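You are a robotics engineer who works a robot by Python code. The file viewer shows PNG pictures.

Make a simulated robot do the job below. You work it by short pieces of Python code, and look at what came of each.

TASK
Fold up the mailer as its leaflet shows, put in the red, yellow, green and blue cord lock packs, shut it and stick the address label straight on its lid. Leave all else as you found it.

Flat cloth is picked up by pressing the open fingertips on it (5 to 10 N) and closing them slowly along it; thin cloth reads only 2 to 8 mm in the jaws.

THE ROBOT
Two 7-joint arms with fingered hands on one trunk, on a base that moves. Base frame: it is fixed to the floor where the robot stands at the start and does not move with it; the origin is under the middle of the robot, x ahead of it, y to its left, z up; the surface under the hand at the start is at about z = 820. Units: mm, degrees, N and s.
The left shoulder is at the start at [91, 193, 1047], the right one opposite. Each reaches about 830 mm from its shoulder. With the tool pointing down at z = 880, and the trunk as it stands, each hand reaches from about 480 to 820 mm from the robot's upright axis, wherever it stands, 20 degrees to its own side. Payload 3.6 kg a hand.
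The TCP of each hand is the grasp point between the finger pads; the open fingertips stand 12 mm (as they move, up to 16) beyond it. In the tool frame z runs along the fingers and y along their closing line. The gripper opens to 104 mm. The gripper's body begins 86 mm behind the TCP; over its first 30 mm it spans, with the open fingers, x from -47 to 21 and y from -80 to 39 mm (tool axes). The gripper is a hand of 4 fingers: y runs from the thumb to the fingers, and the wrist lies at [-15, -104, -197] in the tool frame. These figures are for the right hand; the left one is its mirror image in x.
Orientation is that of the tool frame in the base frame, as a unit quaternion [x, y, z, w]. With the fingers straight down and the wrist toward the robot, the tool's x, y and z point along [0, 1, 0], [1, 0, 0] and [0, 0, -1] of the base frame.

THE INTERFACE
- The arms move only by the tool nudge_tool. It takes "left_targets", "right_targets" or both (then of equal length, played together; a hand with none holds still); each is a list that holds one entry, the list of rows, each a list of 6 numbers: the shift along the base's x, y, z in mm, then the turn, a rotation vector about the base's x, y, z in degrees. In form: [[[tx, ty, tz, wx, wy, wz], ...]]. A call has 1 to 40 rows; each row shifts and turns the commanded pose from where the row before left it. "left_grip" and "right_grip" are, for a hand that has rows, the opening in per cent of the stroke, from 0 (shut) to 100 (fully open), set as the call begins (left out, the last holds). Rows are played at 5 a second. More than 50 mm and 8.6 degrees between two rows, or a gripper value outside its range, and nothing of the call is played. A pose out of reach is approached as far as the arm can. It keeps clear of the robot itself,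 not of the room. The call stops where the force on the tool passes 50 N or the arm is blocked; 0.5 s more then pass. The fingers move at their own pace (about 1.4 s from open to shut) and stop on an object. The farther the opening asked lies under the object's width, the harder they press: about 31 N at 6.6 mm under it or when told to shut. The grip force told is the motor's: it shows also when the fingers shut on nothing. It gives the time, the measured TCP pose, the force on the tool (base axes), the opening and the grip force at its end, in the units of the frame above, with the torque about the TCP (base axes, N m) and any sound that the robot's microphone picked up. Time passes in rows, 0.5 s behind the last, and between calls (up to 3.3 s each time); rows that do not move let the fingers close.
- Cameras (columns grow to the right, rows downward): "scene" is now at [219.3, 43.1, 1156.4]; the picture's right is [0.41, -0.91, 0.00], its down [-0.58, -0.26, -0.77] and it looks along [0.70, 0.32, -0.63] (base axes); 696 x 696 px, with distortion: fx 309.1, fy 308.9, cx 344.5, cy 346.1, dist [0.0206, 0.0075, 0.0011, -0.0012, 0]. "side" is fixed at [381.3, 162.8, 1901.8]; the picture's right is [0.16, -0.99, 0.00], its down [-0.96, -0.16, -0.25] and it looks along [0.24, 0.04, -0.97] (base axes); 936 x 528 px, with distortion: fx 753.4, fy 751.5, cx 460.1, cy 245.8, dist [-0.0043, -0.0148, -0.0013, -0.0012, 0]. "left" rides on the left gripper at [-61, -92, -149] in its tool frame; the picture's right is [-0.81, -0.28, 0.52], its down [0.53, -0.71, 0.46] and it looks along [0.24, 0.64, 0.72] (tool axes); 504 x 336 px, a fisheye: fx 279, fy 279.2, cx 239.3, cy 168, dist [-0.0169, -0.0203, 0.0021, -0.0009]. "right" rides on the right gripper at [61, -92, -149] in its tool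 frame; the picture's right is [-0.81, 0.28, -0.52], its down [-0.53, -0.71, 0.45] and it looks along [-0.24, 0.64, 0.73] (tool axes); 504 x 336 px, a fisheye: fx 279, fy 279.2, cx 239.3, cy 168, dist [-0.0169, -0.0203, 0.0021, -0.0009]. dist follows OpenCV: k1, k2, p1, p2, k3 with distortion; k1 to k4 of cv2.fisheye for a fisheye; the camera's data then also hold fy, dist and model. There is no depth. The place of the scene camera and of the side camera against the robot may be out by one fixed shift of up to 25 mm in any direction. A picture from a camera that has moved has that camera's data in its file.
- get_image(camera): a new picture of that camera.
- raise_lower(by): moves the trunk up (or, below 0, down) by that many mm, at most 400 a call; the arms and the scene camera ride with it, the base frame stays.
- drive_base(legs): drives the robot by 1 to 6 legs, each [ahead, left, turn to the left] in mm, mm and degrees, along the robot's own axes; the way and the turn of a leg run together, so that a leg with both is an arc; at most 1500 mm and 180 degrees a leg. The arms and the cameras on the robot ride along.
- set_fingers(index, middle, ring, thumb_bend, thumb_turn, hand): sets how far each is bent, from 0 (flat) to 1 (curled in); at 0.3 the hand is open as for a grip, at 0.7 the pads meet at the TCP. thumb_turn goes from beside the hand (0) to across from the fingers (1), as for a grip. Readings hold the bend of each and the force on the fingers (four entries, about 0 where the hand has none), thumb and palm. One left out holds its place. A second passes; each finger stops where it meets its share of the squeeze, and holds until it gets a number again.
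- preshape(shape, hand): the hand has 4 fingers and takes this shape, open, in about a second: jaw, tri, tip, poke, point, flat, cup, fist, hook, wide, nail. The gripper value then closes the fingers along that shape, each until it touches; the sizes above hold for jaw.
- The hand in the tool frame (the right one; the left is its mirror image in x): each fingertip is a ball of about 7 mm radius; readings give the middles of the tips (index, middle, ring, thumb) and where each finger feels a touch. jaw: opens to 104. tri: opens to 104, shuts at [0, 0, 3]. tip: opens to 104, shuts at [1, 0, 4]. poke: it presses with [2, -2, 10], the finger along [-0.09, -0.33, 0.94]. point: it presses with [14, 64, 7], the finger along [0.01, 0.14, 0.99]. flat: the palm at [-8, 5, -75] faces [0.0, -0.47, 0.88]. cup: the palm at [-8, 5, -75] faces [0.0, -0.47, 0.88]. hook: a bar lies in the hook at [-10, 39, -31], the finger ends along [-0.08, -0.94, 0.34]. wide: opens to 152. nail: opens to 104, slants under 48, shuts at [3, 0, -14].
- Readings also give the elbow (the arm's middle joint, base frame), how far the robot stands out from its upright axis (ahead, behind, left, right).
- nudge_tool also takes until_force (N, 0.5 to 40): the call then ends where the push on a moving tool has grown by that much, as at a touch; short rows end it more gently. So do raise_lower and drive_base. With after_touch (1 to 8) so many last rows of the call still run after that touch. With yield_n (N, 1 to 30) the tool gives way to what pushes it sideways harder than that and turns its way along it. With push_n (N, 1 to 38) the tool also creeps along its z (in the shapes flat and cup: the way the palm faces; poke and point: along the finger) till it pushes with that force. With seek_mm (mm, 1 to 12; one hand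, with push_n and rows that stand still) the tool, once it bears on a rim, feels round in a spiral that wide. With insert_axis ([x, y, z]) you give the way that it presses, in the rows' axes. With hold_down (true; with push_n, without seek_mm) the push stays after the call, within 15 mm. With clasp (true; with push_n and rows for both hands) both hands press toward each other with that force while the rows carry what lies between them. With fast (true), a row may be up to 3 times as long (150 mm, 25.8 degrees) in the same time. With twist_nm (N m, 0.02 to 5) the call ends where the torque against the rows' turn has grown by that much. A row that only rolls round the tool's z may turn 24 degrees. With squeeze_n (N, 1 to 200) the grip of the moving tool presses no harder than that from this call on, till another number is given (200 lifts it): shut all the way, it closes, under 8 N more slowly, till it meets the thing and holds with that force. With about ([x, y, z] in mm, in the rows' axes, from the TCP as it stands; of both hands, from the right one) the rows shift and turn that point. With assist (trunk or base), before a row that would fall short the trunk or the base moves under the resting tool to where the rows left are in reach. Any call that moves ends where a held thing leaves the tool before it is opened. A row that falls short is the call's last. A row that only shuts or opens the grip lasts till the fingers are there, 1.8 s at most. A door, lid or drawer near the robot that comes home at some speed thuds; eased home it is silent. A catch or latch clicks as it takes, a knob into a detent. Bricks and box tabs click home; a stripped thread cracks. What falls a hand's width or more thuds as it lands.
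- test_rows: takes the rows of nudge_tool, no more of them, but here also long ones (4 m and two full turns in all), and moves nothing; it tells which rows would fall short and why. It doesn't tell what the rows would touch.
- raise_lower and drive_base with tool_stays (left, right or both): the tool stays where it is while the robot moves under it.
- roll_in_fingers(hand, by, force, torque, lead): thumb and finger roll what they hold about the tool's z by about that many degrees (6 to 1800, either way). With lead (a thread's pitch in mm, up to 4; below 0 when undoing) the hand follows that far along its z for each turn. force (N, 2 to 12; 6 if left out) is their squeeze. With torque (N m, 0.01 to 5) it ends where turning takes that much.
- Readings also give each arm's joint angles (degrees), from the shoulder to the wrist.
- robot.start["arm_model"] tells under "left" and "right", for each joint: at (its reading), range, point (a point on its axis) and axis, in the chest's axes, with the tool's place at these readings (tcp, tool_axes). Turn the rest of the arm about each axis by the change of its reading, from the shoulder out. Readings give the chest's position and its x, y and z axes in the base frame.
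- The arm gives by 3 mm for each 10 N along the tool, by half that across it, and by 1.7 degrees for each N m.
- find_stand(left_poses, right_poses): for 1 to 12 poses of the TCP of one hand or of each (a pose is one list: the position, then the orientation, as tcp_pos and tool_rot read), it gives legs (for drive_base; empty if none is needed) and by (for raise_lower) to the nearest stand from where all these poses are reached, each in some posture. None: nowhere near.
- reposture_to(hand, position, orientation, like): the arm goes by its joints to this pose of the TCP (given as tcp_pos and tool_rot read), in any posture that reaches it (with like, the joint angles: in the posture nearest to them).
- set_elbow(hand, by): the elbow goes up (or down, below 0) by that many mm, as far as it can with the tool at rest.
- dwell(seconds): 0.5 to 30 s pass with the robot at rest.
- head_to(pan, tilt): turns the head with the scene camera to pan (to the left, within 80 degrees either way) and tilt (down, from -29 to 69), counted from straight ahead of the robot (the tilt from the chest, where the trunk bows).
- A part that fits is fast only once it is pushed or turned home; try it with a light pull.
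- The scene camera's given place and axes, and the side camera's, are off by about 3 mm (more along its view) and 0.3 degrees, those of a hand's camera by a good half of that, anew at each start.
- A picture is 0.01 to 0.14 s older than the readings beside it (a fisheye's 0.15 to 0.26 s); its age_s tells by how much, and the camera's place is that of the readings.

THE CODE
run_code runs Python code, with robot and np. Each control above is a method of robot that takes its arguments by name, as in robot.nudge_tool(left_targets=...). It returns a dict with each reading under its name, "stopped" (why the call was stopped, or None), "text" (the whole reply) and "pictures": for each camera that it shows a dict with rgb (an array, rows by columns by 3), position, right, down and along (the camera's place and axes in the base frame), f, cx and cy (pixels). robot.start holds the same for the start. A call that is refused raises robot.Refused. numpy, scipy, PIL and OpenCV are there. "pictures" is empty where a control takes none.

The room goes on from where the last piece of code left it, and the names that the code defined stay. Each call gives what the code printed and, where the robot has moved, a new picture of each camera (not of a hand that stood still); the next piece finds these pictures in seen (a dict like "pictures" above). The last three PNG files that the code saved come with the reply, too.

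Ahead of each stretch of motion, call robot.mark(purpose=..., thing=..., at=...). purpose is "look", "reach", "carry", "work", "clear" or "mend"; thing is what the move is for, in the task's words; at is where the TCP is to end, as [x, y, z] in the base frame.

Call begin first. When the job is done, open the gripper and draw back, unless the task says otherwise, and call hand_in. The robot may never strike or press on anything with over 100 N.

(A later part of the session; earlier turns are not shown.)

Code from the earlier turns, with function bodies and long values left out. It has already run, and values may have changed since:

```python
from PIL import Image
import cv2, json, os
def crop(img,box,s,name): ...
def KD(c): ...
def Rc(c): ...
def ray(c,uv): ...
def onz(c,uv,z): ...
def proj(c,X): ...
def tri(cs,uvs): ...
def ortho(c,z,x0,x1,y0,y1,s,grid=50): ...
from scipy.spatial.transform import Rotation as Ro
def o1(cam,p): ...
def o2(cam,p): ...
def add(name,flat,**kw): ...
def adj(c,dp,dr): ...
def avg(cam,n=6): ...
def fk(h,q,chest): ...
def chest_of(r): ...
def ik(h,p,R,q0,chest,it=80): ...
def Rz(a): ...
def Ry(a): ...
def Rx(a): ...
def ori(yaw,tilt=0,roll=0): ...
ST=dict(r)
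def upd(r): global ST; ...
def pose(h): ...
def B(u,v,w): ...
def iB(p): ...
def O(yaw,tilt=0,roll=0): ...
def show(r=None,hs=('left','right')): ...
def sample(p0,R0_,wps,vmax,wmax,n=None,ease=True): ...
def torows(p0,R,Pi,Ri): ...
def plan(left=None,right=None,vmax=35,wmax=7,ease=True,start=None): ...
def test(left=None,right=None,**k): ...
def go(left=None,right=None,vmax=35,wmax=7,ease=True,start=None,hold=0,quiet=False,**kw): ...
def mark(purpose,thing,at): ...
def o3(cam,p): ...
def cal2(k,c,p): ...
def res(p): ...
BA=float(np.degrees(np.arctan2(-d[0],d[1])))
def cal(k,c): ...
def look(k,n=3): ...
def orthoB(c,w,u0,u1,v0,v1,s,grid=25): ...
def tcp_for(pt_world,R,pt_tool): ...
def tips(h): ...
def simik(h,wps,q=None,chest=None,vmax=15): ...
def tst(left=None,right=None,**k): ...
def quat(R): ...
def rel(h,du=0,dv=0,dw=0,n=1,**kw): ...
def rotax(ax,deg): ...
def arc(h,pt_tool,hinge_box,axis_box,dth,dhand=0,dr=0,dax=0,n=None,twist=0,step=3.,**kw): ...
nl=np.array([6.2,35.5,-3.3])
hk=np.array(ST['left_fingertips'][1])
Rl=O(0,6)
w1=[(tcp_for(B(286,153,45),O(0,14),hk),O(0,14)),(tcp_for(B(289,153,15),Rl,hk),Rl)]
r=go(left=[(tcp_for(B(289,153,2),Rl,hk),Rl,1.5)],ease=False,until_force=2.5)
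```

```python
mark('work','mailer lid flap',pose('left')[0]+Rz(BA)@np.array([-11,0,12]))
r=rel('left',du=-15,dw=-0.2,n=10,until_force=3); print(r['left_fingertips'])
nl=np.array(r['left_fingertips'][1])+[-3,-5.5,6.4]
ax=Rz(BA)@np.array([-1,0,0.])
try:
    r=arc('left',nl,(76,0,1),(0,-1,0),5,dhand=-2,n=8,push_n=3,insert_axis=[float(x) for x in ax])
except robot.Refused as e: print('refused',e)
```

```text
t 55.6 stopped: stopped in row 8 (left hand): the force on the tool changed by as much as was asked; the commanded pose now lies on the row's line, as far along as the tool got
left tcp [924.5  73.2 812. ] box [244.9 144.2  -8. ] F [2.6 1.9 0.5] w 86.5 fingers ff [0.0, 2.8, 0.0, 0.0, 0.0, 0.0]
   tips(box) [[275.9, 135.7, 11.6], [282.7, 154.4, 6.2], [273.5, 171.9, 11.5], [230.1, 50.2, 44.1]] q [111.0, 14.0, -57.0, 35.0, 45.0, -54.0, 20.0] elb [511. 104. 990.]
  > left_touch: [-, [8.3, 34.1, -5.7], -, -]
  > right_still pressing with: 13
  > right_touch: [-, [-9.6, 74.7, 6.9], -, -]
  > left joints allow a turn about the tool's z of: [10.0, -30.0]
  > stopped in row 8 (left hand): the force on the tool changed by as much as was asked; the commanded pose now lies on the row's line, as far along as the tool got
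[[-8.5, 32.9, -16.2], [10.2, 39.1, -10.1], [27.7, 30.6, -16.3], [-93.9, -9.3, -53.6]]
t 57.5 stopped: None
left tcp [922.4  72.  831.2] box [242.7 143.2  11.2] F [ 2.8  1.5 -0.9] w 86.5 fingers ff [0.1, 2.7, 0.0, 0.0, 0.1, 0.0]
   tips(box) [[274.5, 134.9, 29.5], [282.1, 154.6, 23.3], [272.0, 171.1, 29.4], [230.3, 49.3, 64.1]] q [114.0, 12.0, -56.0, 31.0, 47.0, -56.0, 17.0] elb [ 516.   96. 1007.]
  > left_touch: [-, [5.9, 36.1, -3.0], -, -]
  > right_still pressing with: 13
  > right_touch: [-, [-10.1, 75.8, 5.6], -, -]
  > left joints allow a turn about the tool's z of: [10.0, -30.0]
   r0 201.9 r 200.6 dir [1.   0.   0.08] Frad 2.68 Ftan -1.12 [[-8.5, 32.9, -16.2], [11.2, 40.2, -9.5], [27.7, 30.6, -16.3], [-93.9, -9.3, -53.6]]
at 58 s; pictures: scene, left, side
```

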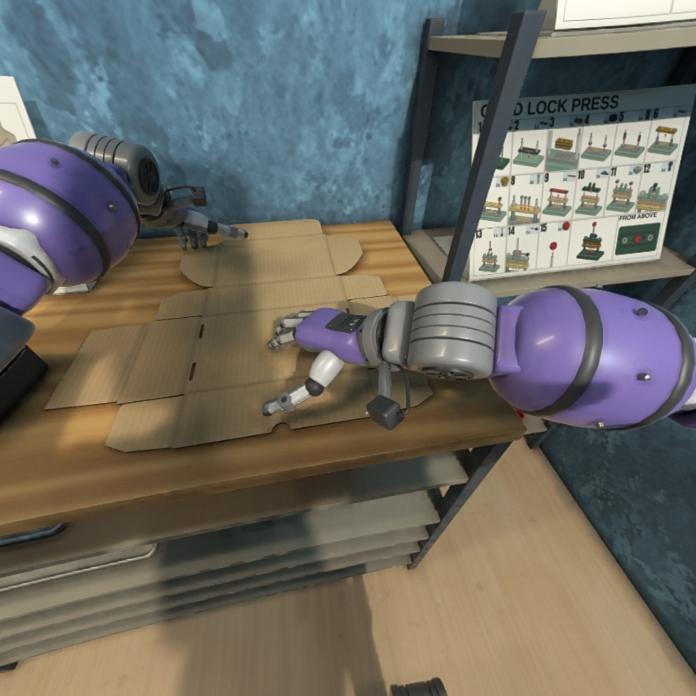

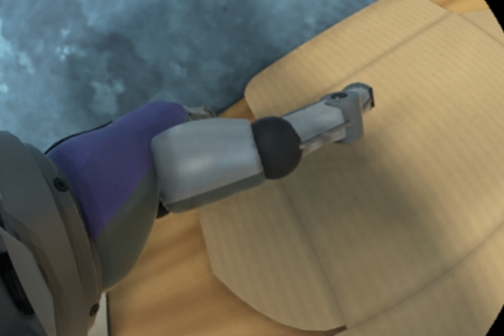

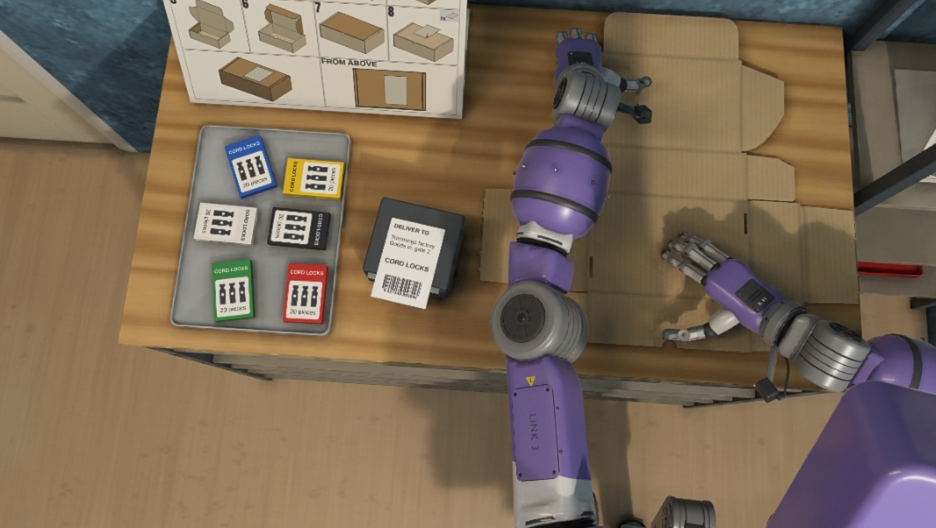

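```python
def mir(pl): return [(u,-v) for u,v in pl]
earB=[(79,118),(149,118),(145,166),(133,190),(82,190)]
earF=[(-u,v) for u,v in earB]
dust=[(154,110),(156,122),(163,134),(178,150),(198,165),(219,175),(269,175),(294,110)]
PAN={ # name:(parent,polygon,hinge point,axis)
'base':(None,[(-76,-119.5),(76,-119.5),(76,119.5),(-76,119.5)],None,None),
'front':('base',[(-76,-118),(-152,-118),(-152,118),(-76,118)],(-76,0),(0,1)),
'back':('base',[(76,-118),(151,-118),(151,118),(76,118)],(76,0),(0,-1)),
'lid':('back',[(151,-110),(300,-110),(300,110),(151,110)],(151,0),(0,-1)),
'tuck':('lid',[(300,-105),(355,-105),(370,-88),(370,88),(355,105),(300,105)],(300,0),(0,-1)),
}
for sfx,sg in(('L',1),('R',-1)):
    m=(lambda x:x) if sg>0 else mir
    PAN['eF'+sfx]=('front',m(earF),(0,118*sg),(sg,0))
    PAN['eB'+sfx]=('back',m(earB),(0,118*sg),(sg,0))
    PAN['d'+sfx]=('lid',m(dust),(0,110*sg),(sg,0))
    PAN['o'+sfx]=('base',m([(-78,119.5),(77,119.5),(77,196),(-78,196)]),(0,119.5*sg),(sg,0))
    PAN['s'+sfx]=('o'+sfx,m([(-74,196),(74,196),(74,203),(-74,203)]),(0,196*sg),(sg,0))
    PAN['i'+sfx]=('s'+sfx,m([(-74,203),(74,203),(70.5,276),(-70.5,276)]),(0,203*sg),(sg,0))
ANG={k:0. for k in PAN}
def xf(n,ang):
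    par,_,hp,ax=PAN[n]
    if par is None: return np.eye(3),np.zeros(3)
    R,t=xf(par,ang); Ri=rotax([ax[0],ax[1],0],ang.get(n,0)); h=np.array([hp[0],hp[1],1.2])
    return R@Ri,R@(h-Ri@h)+t
def PP(n,u,v,ang=None,off=1.2):
    R,t=xf(n,ang or ANG); return B(*(R@np.array([u,v,off])+t))
def overlay(c,ang=None,s=2,box=None,name='a.png',only=None):
    im=c['rgb']; box=box or (0,0,im.shape[1],im.shape[0])
    im=np.array(Image.fromarray(im).crop(box).resize((int((box[2]-box[0])*s),int((box[3]-box[1])*s)),Image.LANCZOS))
    for n,(par,pl,_,_) in PAN.items():
        if only and n not in only: continue
        X=np.array([PP(n,u,v,ang,2) for u,v in pl+pl[:1]])
        X=np.concatenate([np.linspace(X[i],X[i+1],8) for i in range(len(X)-1)])
        uv=(proj(c,X)-box[:2]+0.5)*s-0.5
        if np.abs(uv).max()<1e4: cv2.polylines(im,[np.round(uv*16).astype(np.int32)],False,(0,255,255),1,cv2.LINE_AA,4)
    Image.fromarray(im).save(name)
cs=look('scene'); cl=look('left')
overlay(cs,dict(back=4.5),3,(30,180,450,470),'a.png'); overlay(cl,dict(back=4.5),2.4,None,'b.png')
overlay(look('side'),dict(back=4.5),3,(470,0,880,370),'c.png')
```

```text
at 58 s; pictures: a.png, b.png, c.png
```

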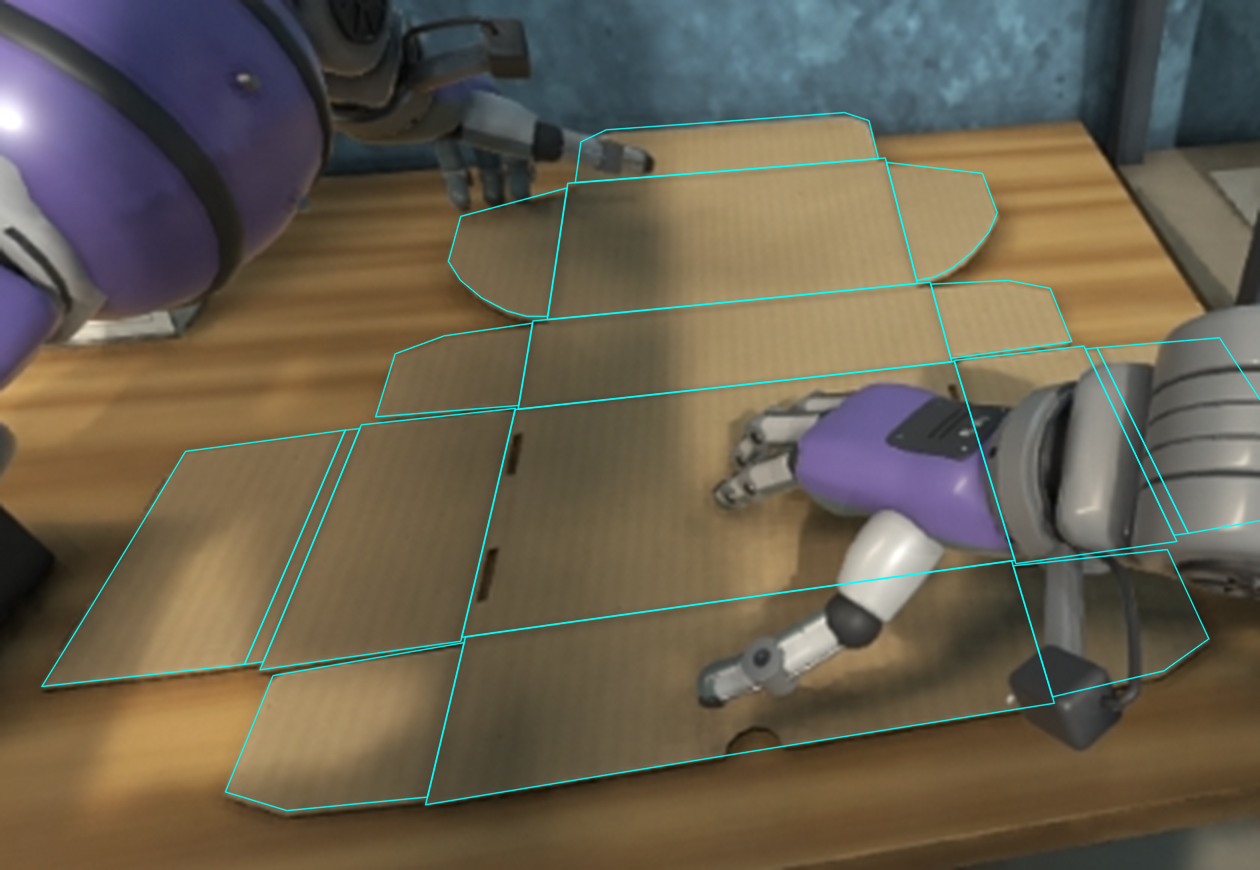

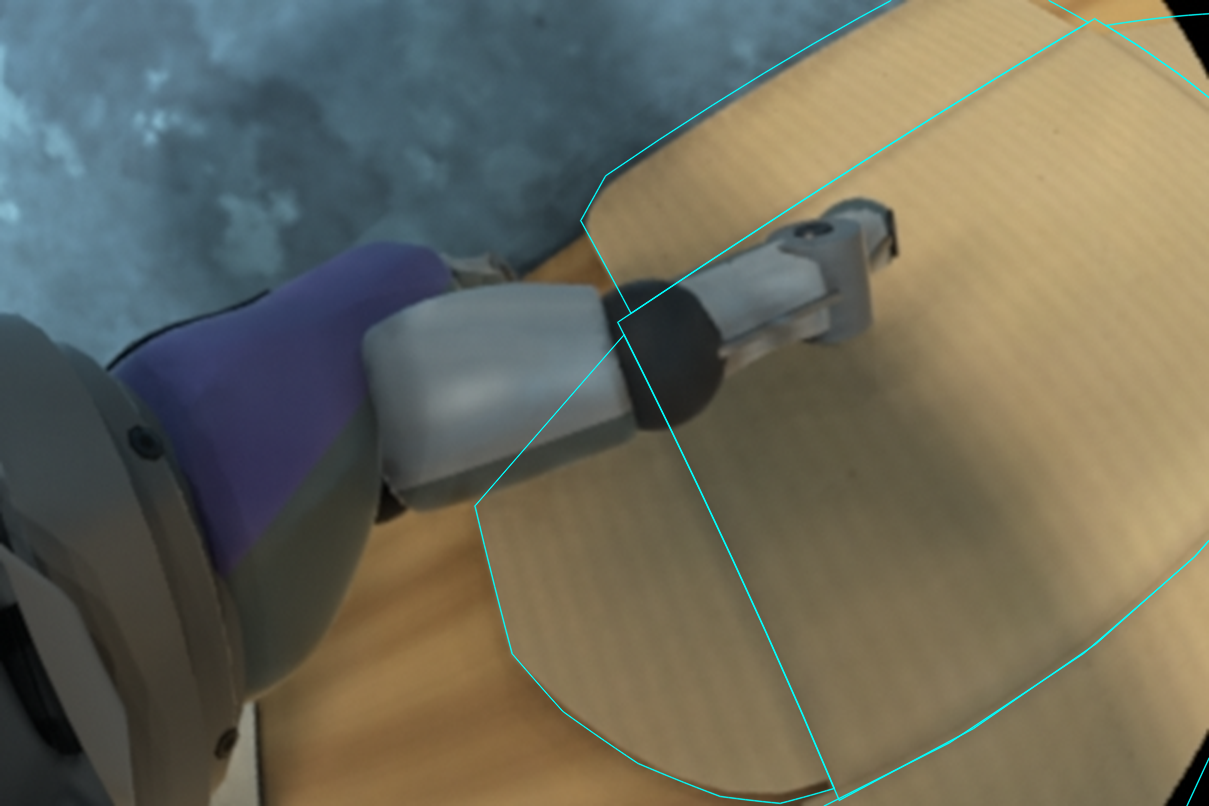

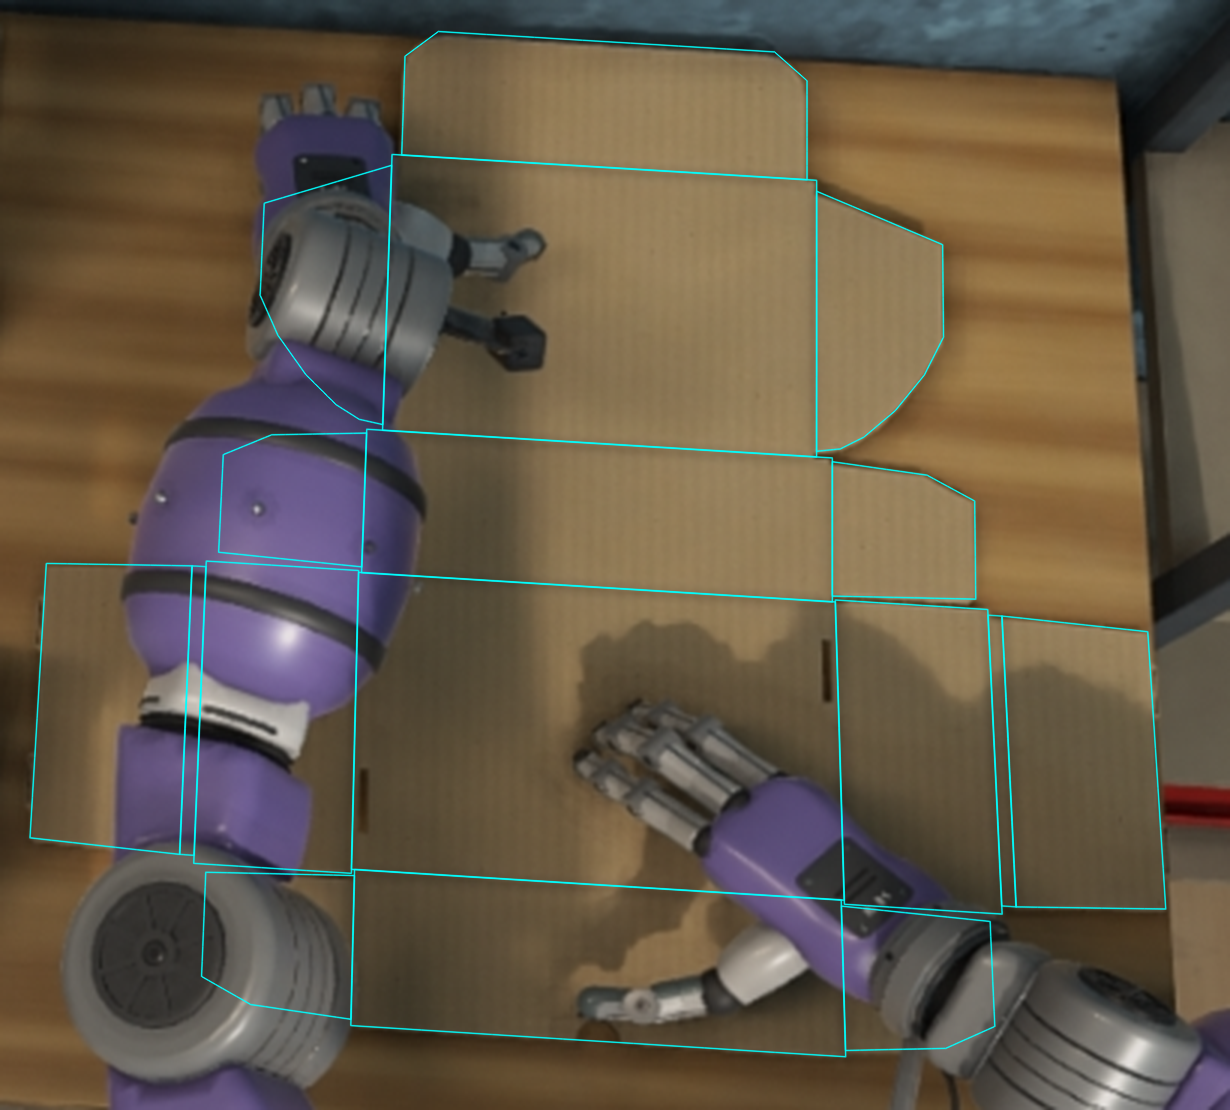

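```python
def lidstep(dth,dhand=0,twist=0,push=3,n=None):
    p,R=pose('left'); nl=np.array(ST['left_fingertips'][1])+[-4,-4.5,6.4]
    c=iB(p+R@nl); th=np.degrees(np.arctan2(c[2]-1,c[0]-76))+dth/2
    ax=Rz(BA)@np.array([-np.cos(np.radians(th)),0,-np.sin(np.radians(th))])
    return arc('left',nl,(76,0,1),(0,-1,0),dth,dhand=dhand,twist=twist,n=n or int(abs(dth)/1.3)+1,push_n=push,insert_axis=[float(x) for x in ax])
mark('work','mailer back wall',B(230,145,85))
r=lidstep(18,dhand=-2)
overlay(look('scene'),dict(back=22),3,(30,120,450,420),'a.png')
```

```text
t 60.8 stopped: None
left tcp [899.4  70.3 891.6] box [219.6 143.7  71.6] F [ 0.1 -0.4 -0.5] w 86.5 fingers ff [0.0, 0.0, 0.1, 0.0, 0.0, 0.0]
   tips(box) [[252.0, 135.3, 88.8], [256.6, 153.9, 83.3], [249.6, 171.5, 88.8], [209.0, 49.8, 124.9]] q [117.0, 17.0, -55.0, 44.0, 47.0, -69.0, 21.0] elb [ 512.  123. 1019.]
  > right_still pressing with: 13
  > right_touch: [-, [-10.6, 75.2, 5.4], -, -]
  > left joints allow a turn about the tool's z of: [30.0, -40.0]
   r0 202.7 r 194.1 dir [0.92 0.   0.39] Frad -0.14 Ftan -0.48 [[-8.5, 32.9, -16.2], [10.1, 37.4, -10.6], [27.7, 30.6, -16.3], [-93.9, -9.3, -53.6]]
at 61 s; pictures: scene, left, side, a.png
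```

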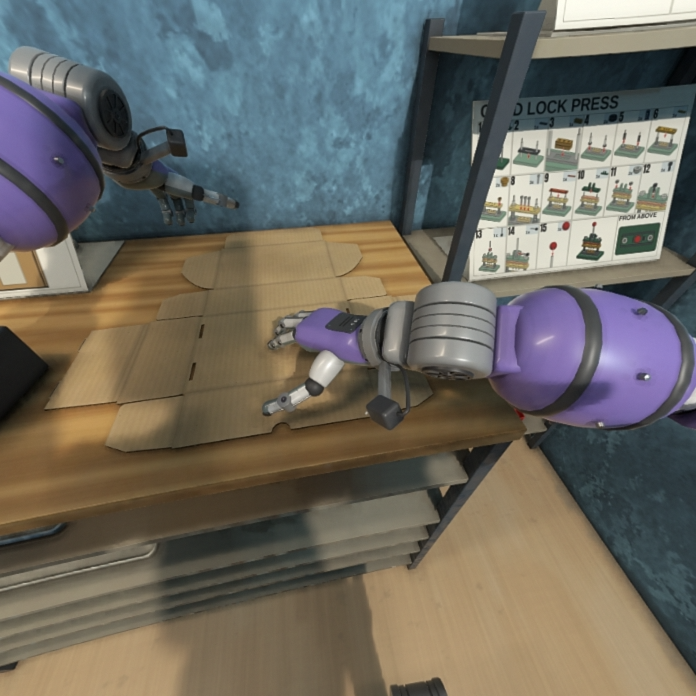

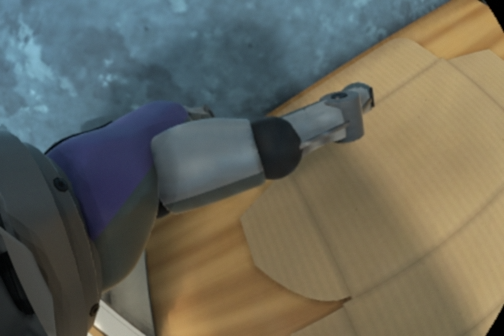

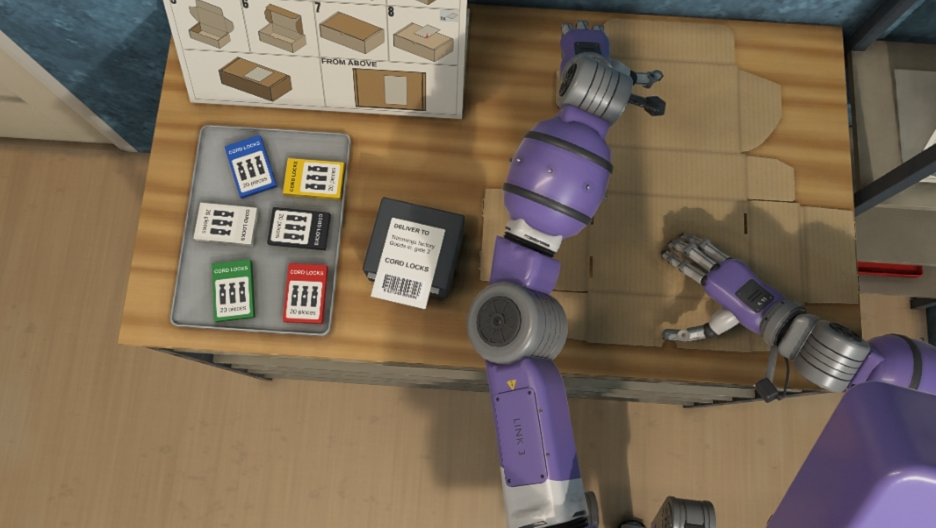

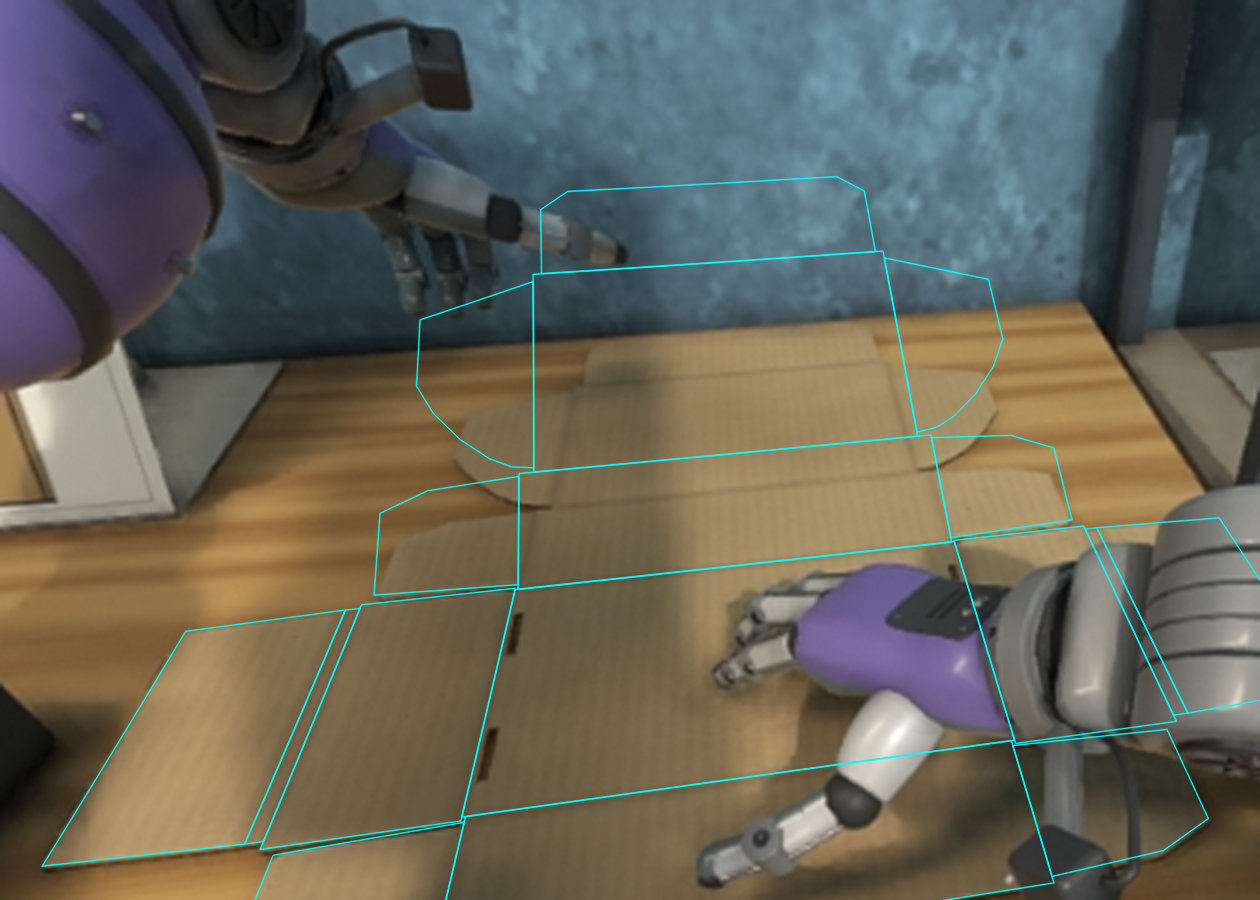

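```python
mark('mend','mailer',pose('right')[0])
r=upd(robot.nudge_tool(right_targets=[[[0]*6]*4],push_n=20,hold_down=True)); show(r,['right'])
hk=np.array(ST['left_fingertips'][1]); Rl=O(0,12)
mark('mend','mailer lid flap',tcp_for(B(289,153,7),Rl,hk))
r=go(left=[(tcp_for(B(286,153,45),O(0,8),hk),O(0,8)),(tcp_for(B(289,153,13),Rl,hk),Rl)],vmax=18,wmax=5)
r=go(left=[(tcp_for(B(289,153,0),Rl,hk),Rl,1.5)],ease=False,until_force=4.5); print(r['left_fingertips'])
mark('work','mailer lid flap',pose('left')[0]+Rz(BA)@np.array([-15,0,0]))
r=rel('left',du=-20,dw=-0.5,n=12,until_force=6.5); print(r['left_fingertips'])
```

```text
t 62.1 stopped: None
right tcp [ 638.7 -143.6  804.5] box [-60.5 -44.1 -15.5] F [-2.7 -3.8 17.7] w 105.9 fingers ff [0.1, 17.7, 0.0, 0.0, 0.1, 0.0]
   tips(box) [[-16.9, 6.9, 9.5], [-1.8, -3.3, 7.8], [8.6, -18.5, 12.4], [-136.7, 8.8, 27.5]] q [89.0, 47.0, -68.0, 128.0, -145.0, 54.0, -141.0] elb [ 471. -550.  917.]
  > left_mean force: [-0.07, 0.01, 0.17]
  > right_mean force: [-2.41, -2.97, 17.03]
  > right_still pressing with: 20
  > right_touch: [-, [-9.3, 74.2, 4.9], -, -]
  > right joints allow a turn about the tool's z of: [330.0, -20.0]
t 64.0 stopped: None
left tcp [933.6  72.4 815. ] box [253.8 142.5  -5. ] F [ 0.1  0.4 -0.3] w 86.5 fingers ff [0.0, 0.0, 0.0, 0.0, 0.0, 0.0]
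   tips(box) [[282.6, 133.9, 17.7], [288.2, 152.5, 13.2], [280.4, 170.1, 17.4], [233.2, 48.6, 45.2]] q [108.0, 16.0, -56.0, 41.0, 39.0, -49.0, 24.0] elb [505. 117. 975.]
  > right_still pressing with: 20
  > right_touch: [[8.4, 68.8, 3.0], [-9.0, 75.9, 5.8], -, -]
  > left joints allow a turn about the tool's z of: [20.0, -40.0]
t 66.2 stopped: stopped in row 9 (left hand): the force on the tool changed by as much as was asked; the commanded pose now lies on the row's line, as far along as the tool got
left tcp [935.8  72.6 810.1] box [256.1 142.5  -9.9] F [ 0.4 -0.9  2.3] w 86.5 fingers ff [0.0, 2.5, 0.0, 0.0, 0.1, 0.0]
   tips(box) [[284.7, 133.8, 12.9], [289.2, 152.9, 8.1], [282.7, 170.0, 12.5], [235.0, 48.7, 40.4]] q [108.0, 15.0, -55.0, 39.0, 39.0, -48.0, 23.0] elb [502. 110. 973.]
  > left_touch: [-, [8.5, 31.9, -4.5], -, -]
  > right_still pressing with: 20
  > right_touch: [[6.9, 68.9, 3.1], [-9.9, 75.4, 4.4], -, -]
  > left joints allow a turn about the tool's z of: [20.0, -40.0]
  > stopped in row 9 (left hand): the force on the tool changed by as much as was asked; the commanded pose now lies on the row's line, as far along as the tool got
[[-8.5, 32.9, -16.2], [10.6, 36.1, -10.6], [27.7, 30.6, -16.3], [-93.9, -9.3, -53.6]]
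t 69.0 stopped: stopped in row 12 (left hand): the force on the tool changed by as much as was asked; the commanded pose now lies on the row's line, as far along as the tool got
left tcp [922.2  71.6 810.2] box [242.4 142.8  -9.8] F [ 4.8 -0.7  2.2] w 86.5 fingers ff [0.0, 5.3, 0.0, 0.0, 0.1, 0.1]
   tips(box) [[271.2, 134.2, 12.9], [282.2, 153.2, 9.1], [269.0, 170.4, 12.6], [221.7, 48.9, 40.4]] q [105.0, 19.0, -55.0, 49.0, 37.0, -52.0, 28.0] elb [492. 132. 963.]
  > left_touch: [-, [8.3, 38.6, -3.9], -, -]
  > right_still pressing with: 20
  > right_touch: [[8.5, 68.1, 1.7], [-9.8, 76.2, 5.3], -, -]
  > left joints allow a turn about the tool's z of: [30.0, -50.0]
  > stopped in row 12 (left hand): the force on the tool changed by as much as was asked; the commanded pose now lies on the row's line, as far along as the tool got
[[-8.5, 32.9, -16.2], [10.6, 42.8, -10.1], [27.7, 30.6, -16.3], [-93.9, -9.3, -53.6]]
at 69 s; pictures: scene, left, side
```

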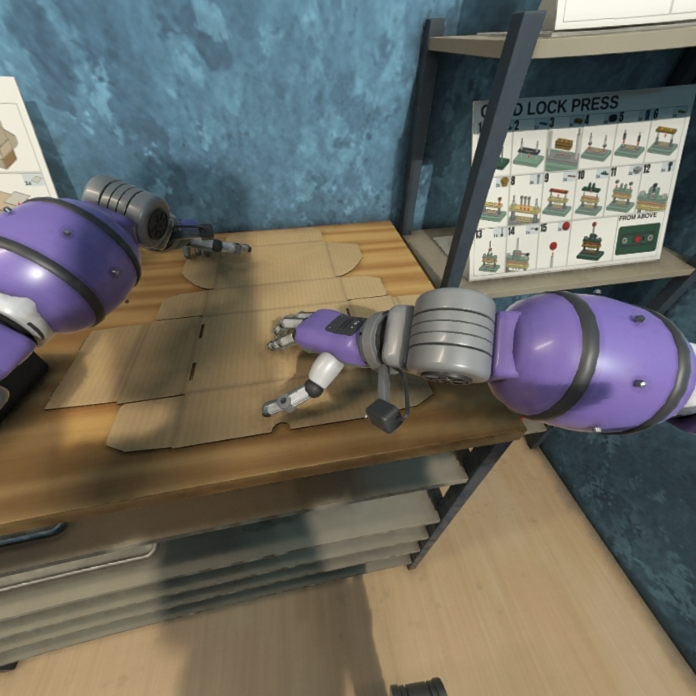

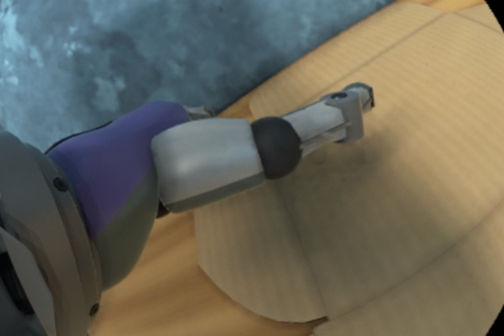

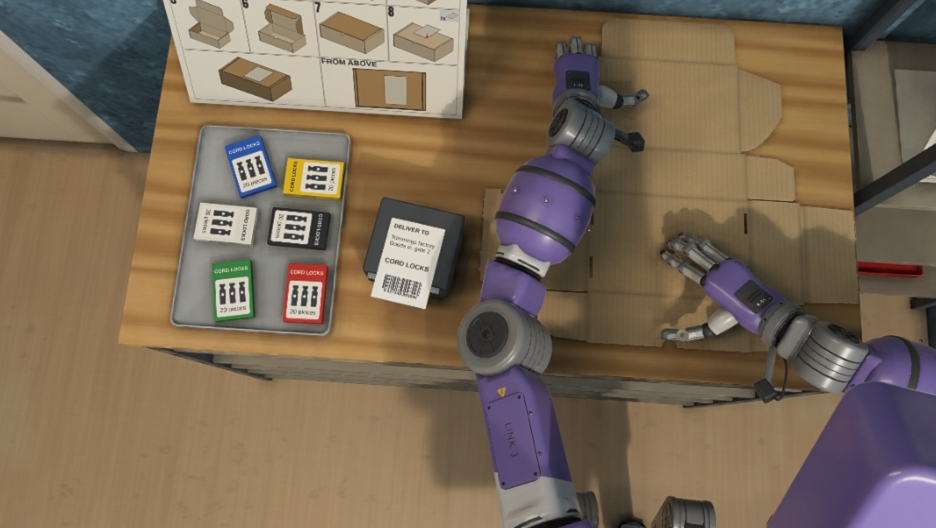

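```python
def lidstep(dth,dhand=0,twist=0,push=3,n=None,hold=0):
    p,R=pose('left'); nl=np.array(ST['left_fingertips'][1])+[-4,-4.5,6.4]
    c=iB(p+R@nl); th=np.degrees(np.arctan2(c[2]-1,c[0]-76))+dth/2
    ax=Rz(BA)@np.array([-np.cos(np.radians(th)),0,-np.sin(np.radians(th))])
    return arc('left',nl,(76,0,1),(0,-1,0),dth,dhand=dhand,twist=twist,n=n or int(abs(dth)/1.3)+1,push_n=push,insert_axis=[float(x) for x in ax],hold=hold)
mark('work','mailer back wall',B(230,145,85))
for d,dh in((5,-5),(5,-4),(6,-2)):
    r=lidstep(d,dhand=dh,push=6,hold=4)
    if r is None or sum(r['left_finger forces'])<2: break
overlay(look('scene'),dict(back=16),3,(30,120,450,420),'a.png')
```

```text
t 71.1 stopped: None
left tcp [917.5  74.1 827.9] box [238.  145.8   7.9] F [ 5.9  1.3 -0.7] w 86.5 fingers ff [0.0, 6.0, 0.0, 0.1, 0.0, 0.0]
   tips(box) [[268.7, 137.4, 28.0], [280.4, 156.7, 21.9], [266.3, 173.6, 27.8], [222.6, 51.8, 60.0]] q [110.0, 16.0, -54.0, 43.0, 41.0, -57.0, 22.0] elb [505. 118. 982.]
  > left_mean force: [5.52, 1.19, -0.33]
  > left_touch: [-, [7.0, 40.2, -2.2], -, -]
  > right_mean force: [-1.85, -2.16, 19.46]
  > right_still pressing with: 20
  > right_touch: [[7.7, 68.1, 3.3], [-9.6, 75.1, 5.6], -, -]
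  > left joints allow a turn about the tool's z of: [20.0, -40.0]
   r0 203.1 r 200.1 dir [1.   0.   0.08] Frad 5.57 Ftan -0.76 [[-8.5, 32.9, -16.2], [10.7, 43.8, -8.7], [27.7, 30.6, -16.3], [-93.9, -9.3, -53.6]]
t 73.2 stopped: None
left tcp [914.8  71.9 848.1] box [235.1 143.9  28.1] F [ 4.9  1.4 -0.2] w 86.5 fingers ff [0.0, 5.6, 0.1, 0.0, 0.0, 0.1]
   tips(box) [[267.0, 135.3, 46.1], [278.3, 154.5, 39.3], [264.7, 171.5, 46.2], [222.8, 49.8, 80.8]] q [114.0, 14.0, -53.0, 37.0, 44.0, -61.0, 18.0] elb [ 513.  104. 1005.]
  > left_mean force: [5.42, 1.88, -0.11]
  > left_touch: [-, [7.6, 41.4, -2.0], -, -]
  > right_mean force: [-1.73, -2.13, 19.46]
  > right_still pressing with: 20
  > right_touch: [[6.6, 67.3, 2.0], [-10.1, 75.8, 5.9], -, -]
  > left joints allow a turn about the tool's z of: [20.0, -30.0]
   r0 201.2 r 200.7 dir [0.99 0.   0.16] Frad 5.49 Ftan -0.99 [[-8.5, 32.9, -16.2], [10.7, 43.8, -8.7], [27.7, 30.6, -16.3], [-93.9, -9.3, -53.6]]
t 75.5 stopped: None
left tcp [909.3  72.3 869.8] box [229.7 144.8  49.8] F [5.4 1.8 0.3] w 86.5 fingers ff [0.0, 5.5, 0.0, 0.0, 0.0, 0.1]
   tips(box) [[262.2, 136.3, 66.7], [273.3, 155.5, 59.4], [259.9, 172.5, 66.8], [219.2, 50.9, 103.2]] q [117.0, 13.0, -52.0, 35.0, 45.0, -65.0, 16.0] elb [ 515.  102. 1019.]
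  > left_mean force: [5.39, 1.89, 0.28]
  > left_touch: [-, [6.7, 41.2, -2.4], -, -]
  > right_mean force: [-1.51, -1.84, 19.36]
  > right_still pressing with: 20
  > right_touch: [[7.9, 67.6, 3.3], [-10.5, 74.7, 6.2], -, -]
  > left joints allow a turn about the tool's z of: [20.0, -30.0]
   r0 200.7 r 199.8 dir [0.97 0.   0.26] Frad 5.43 Ftan -1.17 [[-8.5, 32.9, -16.2], [10.7, 43.8, -8.7], [27.7, 30.6, -16.3], [-93.9, -9.3, -53.6]]
at 76 s; pictures: scene, left, side, a.png
```

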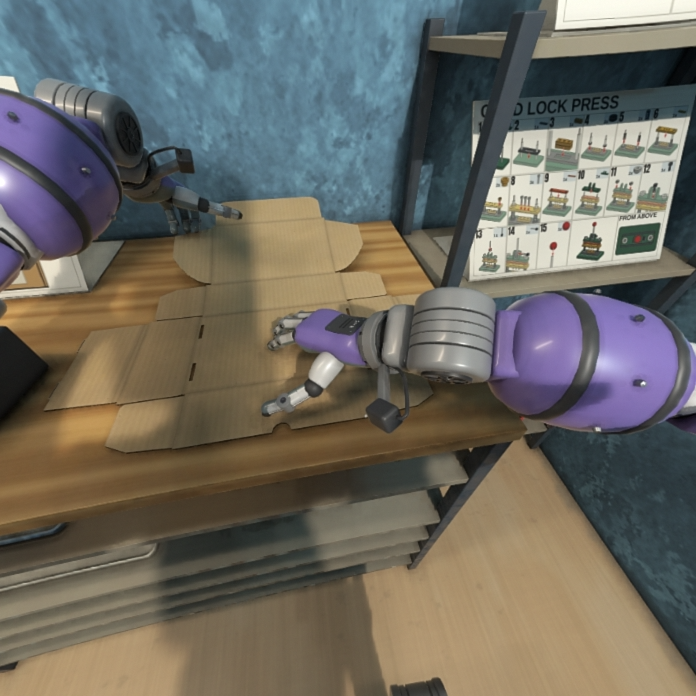

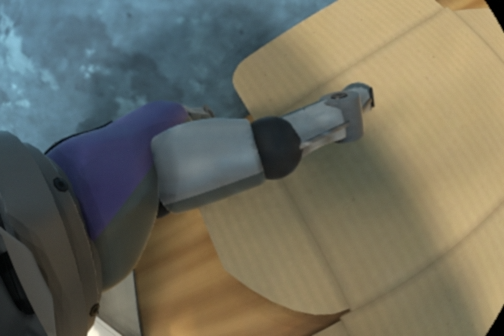

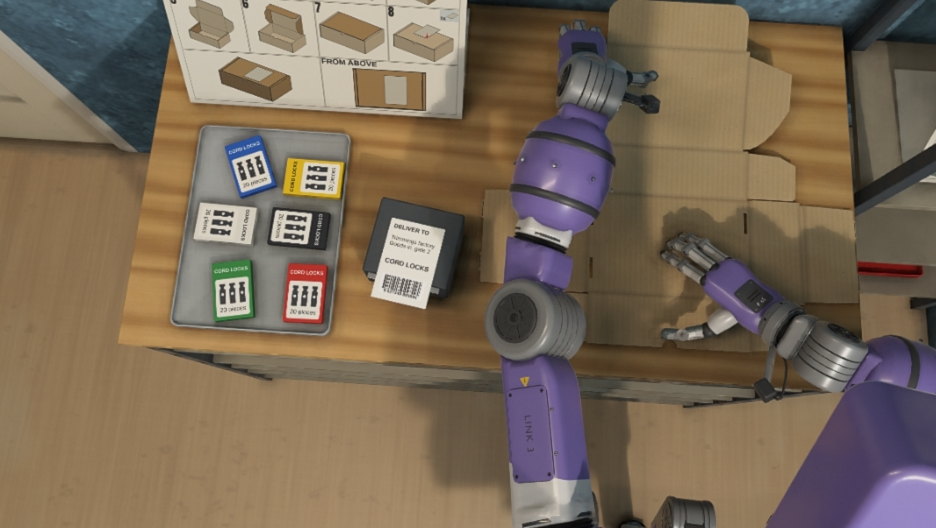

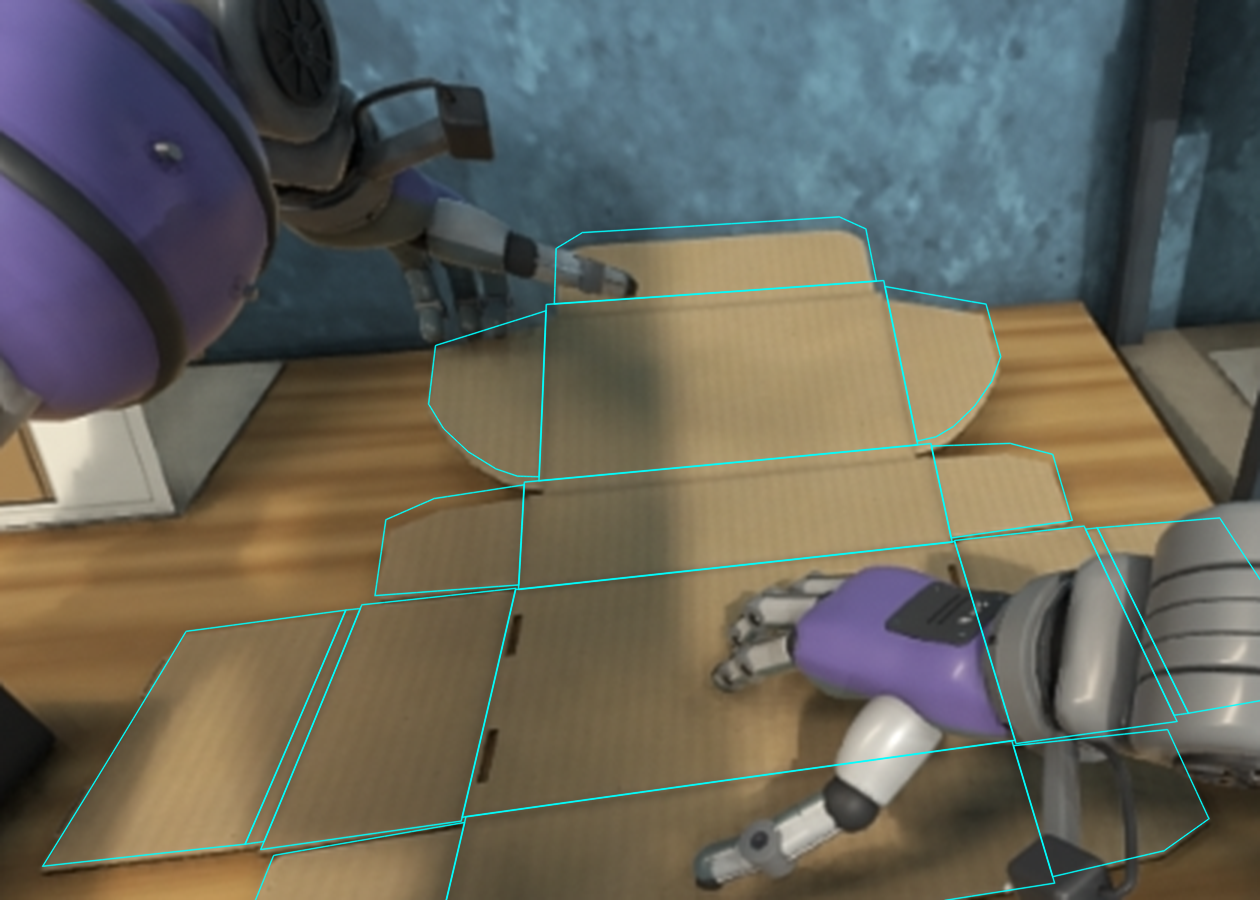

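```python
mark('work','mailer back wall',B(130,145,180))
for d in(15,15,15):
    r=lidstep(d,push=6,hold=3,n=9)
    if r is None or sum(r['left_finger forces'])<1: break
overlay(look('scene'),dict(back=55,lid=6),3,(30,30,450,420),'a.png')
```

```text
t 78.4 stopped: None
left tcp [880.4  67.4 914.3] box [200.4 142.7  94.3] F [ 0.4  0.4 -0.1] w 86.5 fingers ff [0.0, 0.0, 0.0, 0.0, 0.0, 0.0]
   tips(box) [[232.9, 134.1, 111.2], [237.9, 153.0, 106.0], [230.7, 170.3, 111.3], [189.8, 48.8, 147.7]] q [116.0, 20.0, -51.0, 53.0, 45.0, -76.0, 23.0] elb [ 504.  136. 1019.]
  > left_mean force: [-0.34, 0.0, -0.15]
  > right_mean force: [0.04, -0.66, 19.21]
  > right_still pressing with: 20
  > right_touch: [[7.0, 68.3, 2.2], [-10.5, 74.7, 4.7], -, -]
  > left joints allow a turn about the tool's z of: [40.0, -50.0]
   r0 199.8 r 190.0 dir [0.86 0.   0.51] Frad -0.37 Ftan 0.04 [[-8.5, 32.9, -16.2], [10.4, 37.7, -10.9], [27.7, 30.6, -16.3], [-93.9, -9.3, -53.6]]
at 78 s; pictures: scene, left, side, a.png
```

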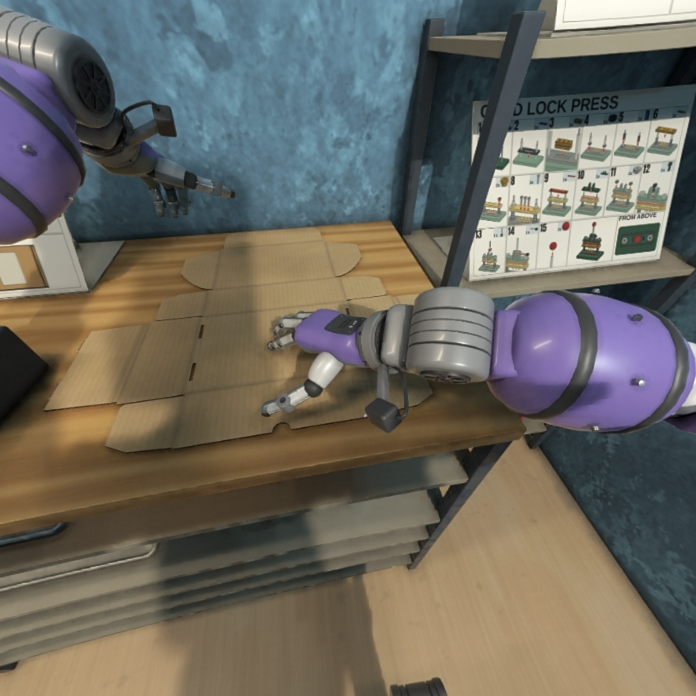

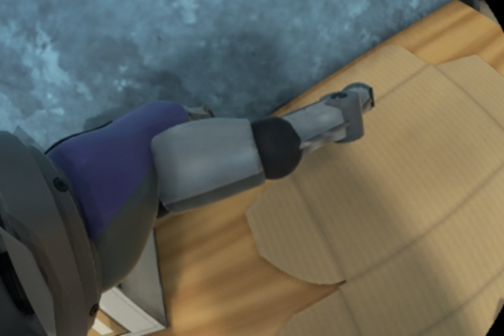

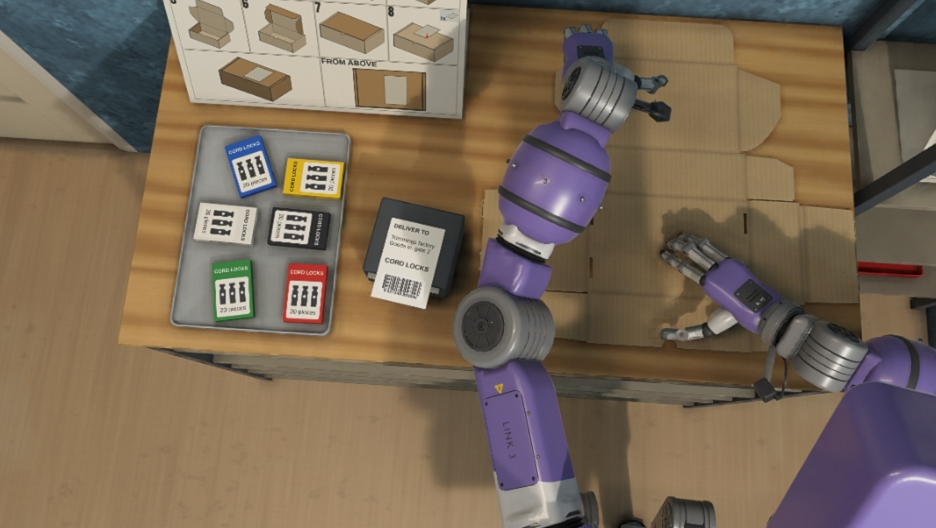

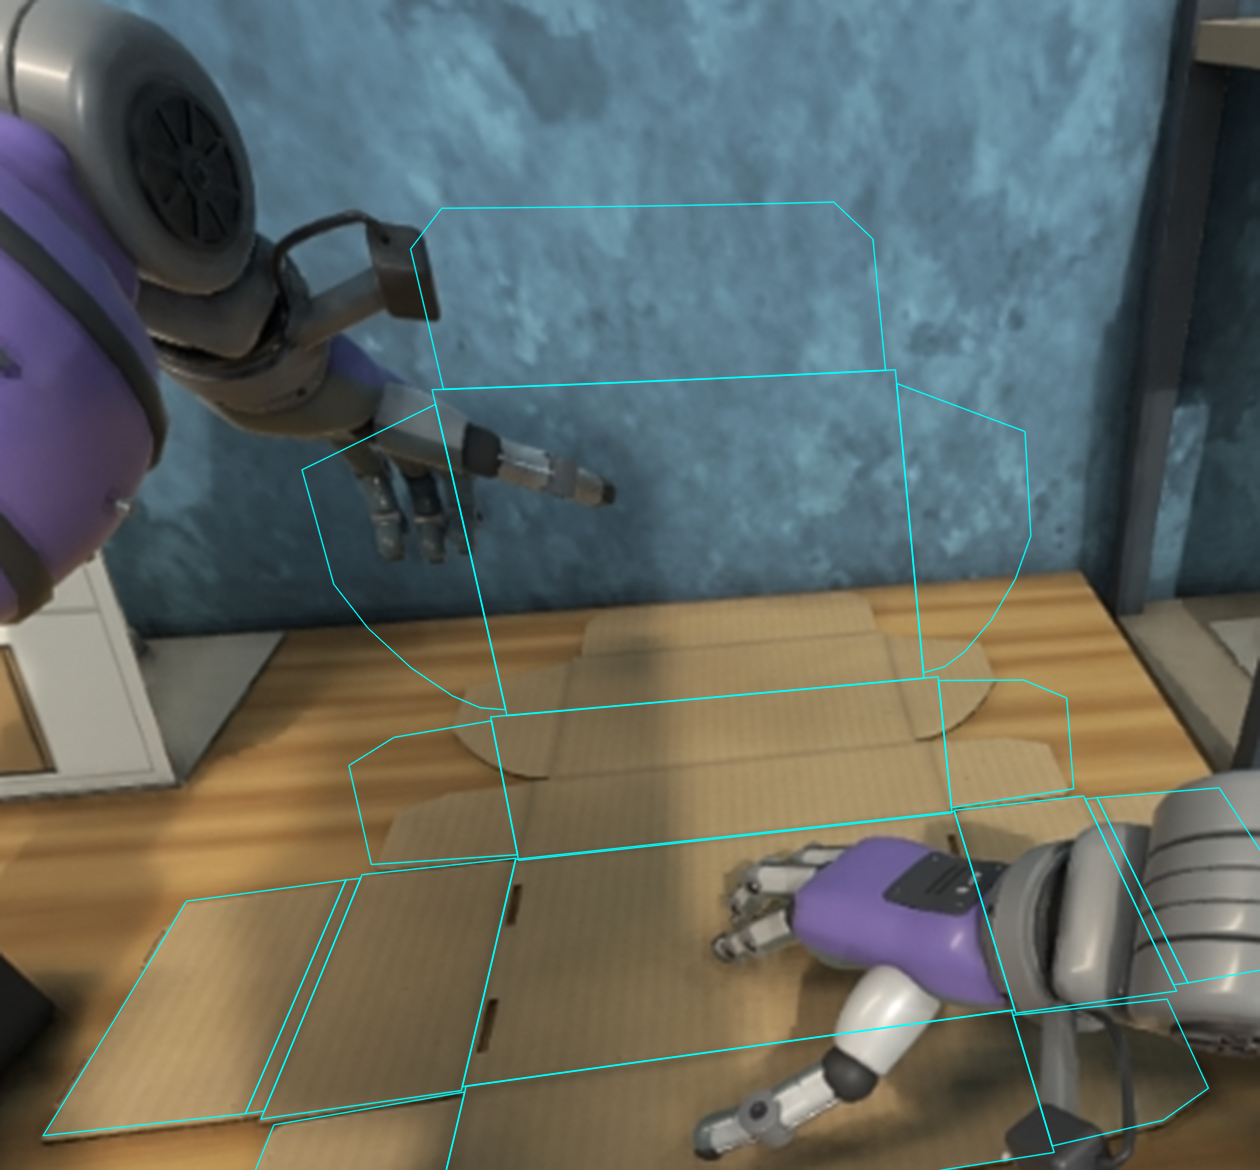

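```python
mt=np.array([-11.3,72.4,1.5])
for yw,tl in((43,10),(50,8),(55,5),(60,5),(50,0)):
    Rn=O(yw,tl); wp=[(tcp_for(B(-40,-10,20),O((43+yw)/2,(15+tl)/2),mt),O((43+yw)/2,(15+tl)/2)),(tcp_for(B(-88,-15,10),Rn,mt),Rn),(tcp_for(B(-88,-15,-12),Rn,mt),Rn)]
    print(yw,tl,simik('right',wp)); tst(right=wp)
print(iB([*ST['robot x, y, heading'][:2],820]),ST['stands out'])
```

```text
43 10 (array([ 102.,   51.,  -85.,  143., -146.,   63., -125.]), np.float64(0.0), array([ 475., -565.,  965.]))
5 ['every row is in reach']
50 8 (array([ 108.,   54.,  -88.,  139., -136.,   55., -135.]), np.float64(0.0), array([ 474., -575.,  988.]))
5 ['every row is in reach']
55 5 (array([ 115.,   54.,  -92.,  136., -125.,   51., -143.]), np.float64(0.0), array([ 480., -574., 1009.]))
5 ['every row is in reach']
60 5 (array([ 118.,   55.,  -95.,  133., -118.,   46., -153.]), np.float64(0.0), array([ 478., -578., 1020.]))
6 ['every row is in reach']
50 0 (array([ 116.,   49.,  -90.,  136., -124.,   61., -136.]), np.float64(0.0), array([ 497., -554., 1014.]))
6 ['every row is in reach']
[-553.98  -28.86    0.  ] [834.0, 289.0, 354.0, 471.0]
at 78 s; pictures: scene, side
```

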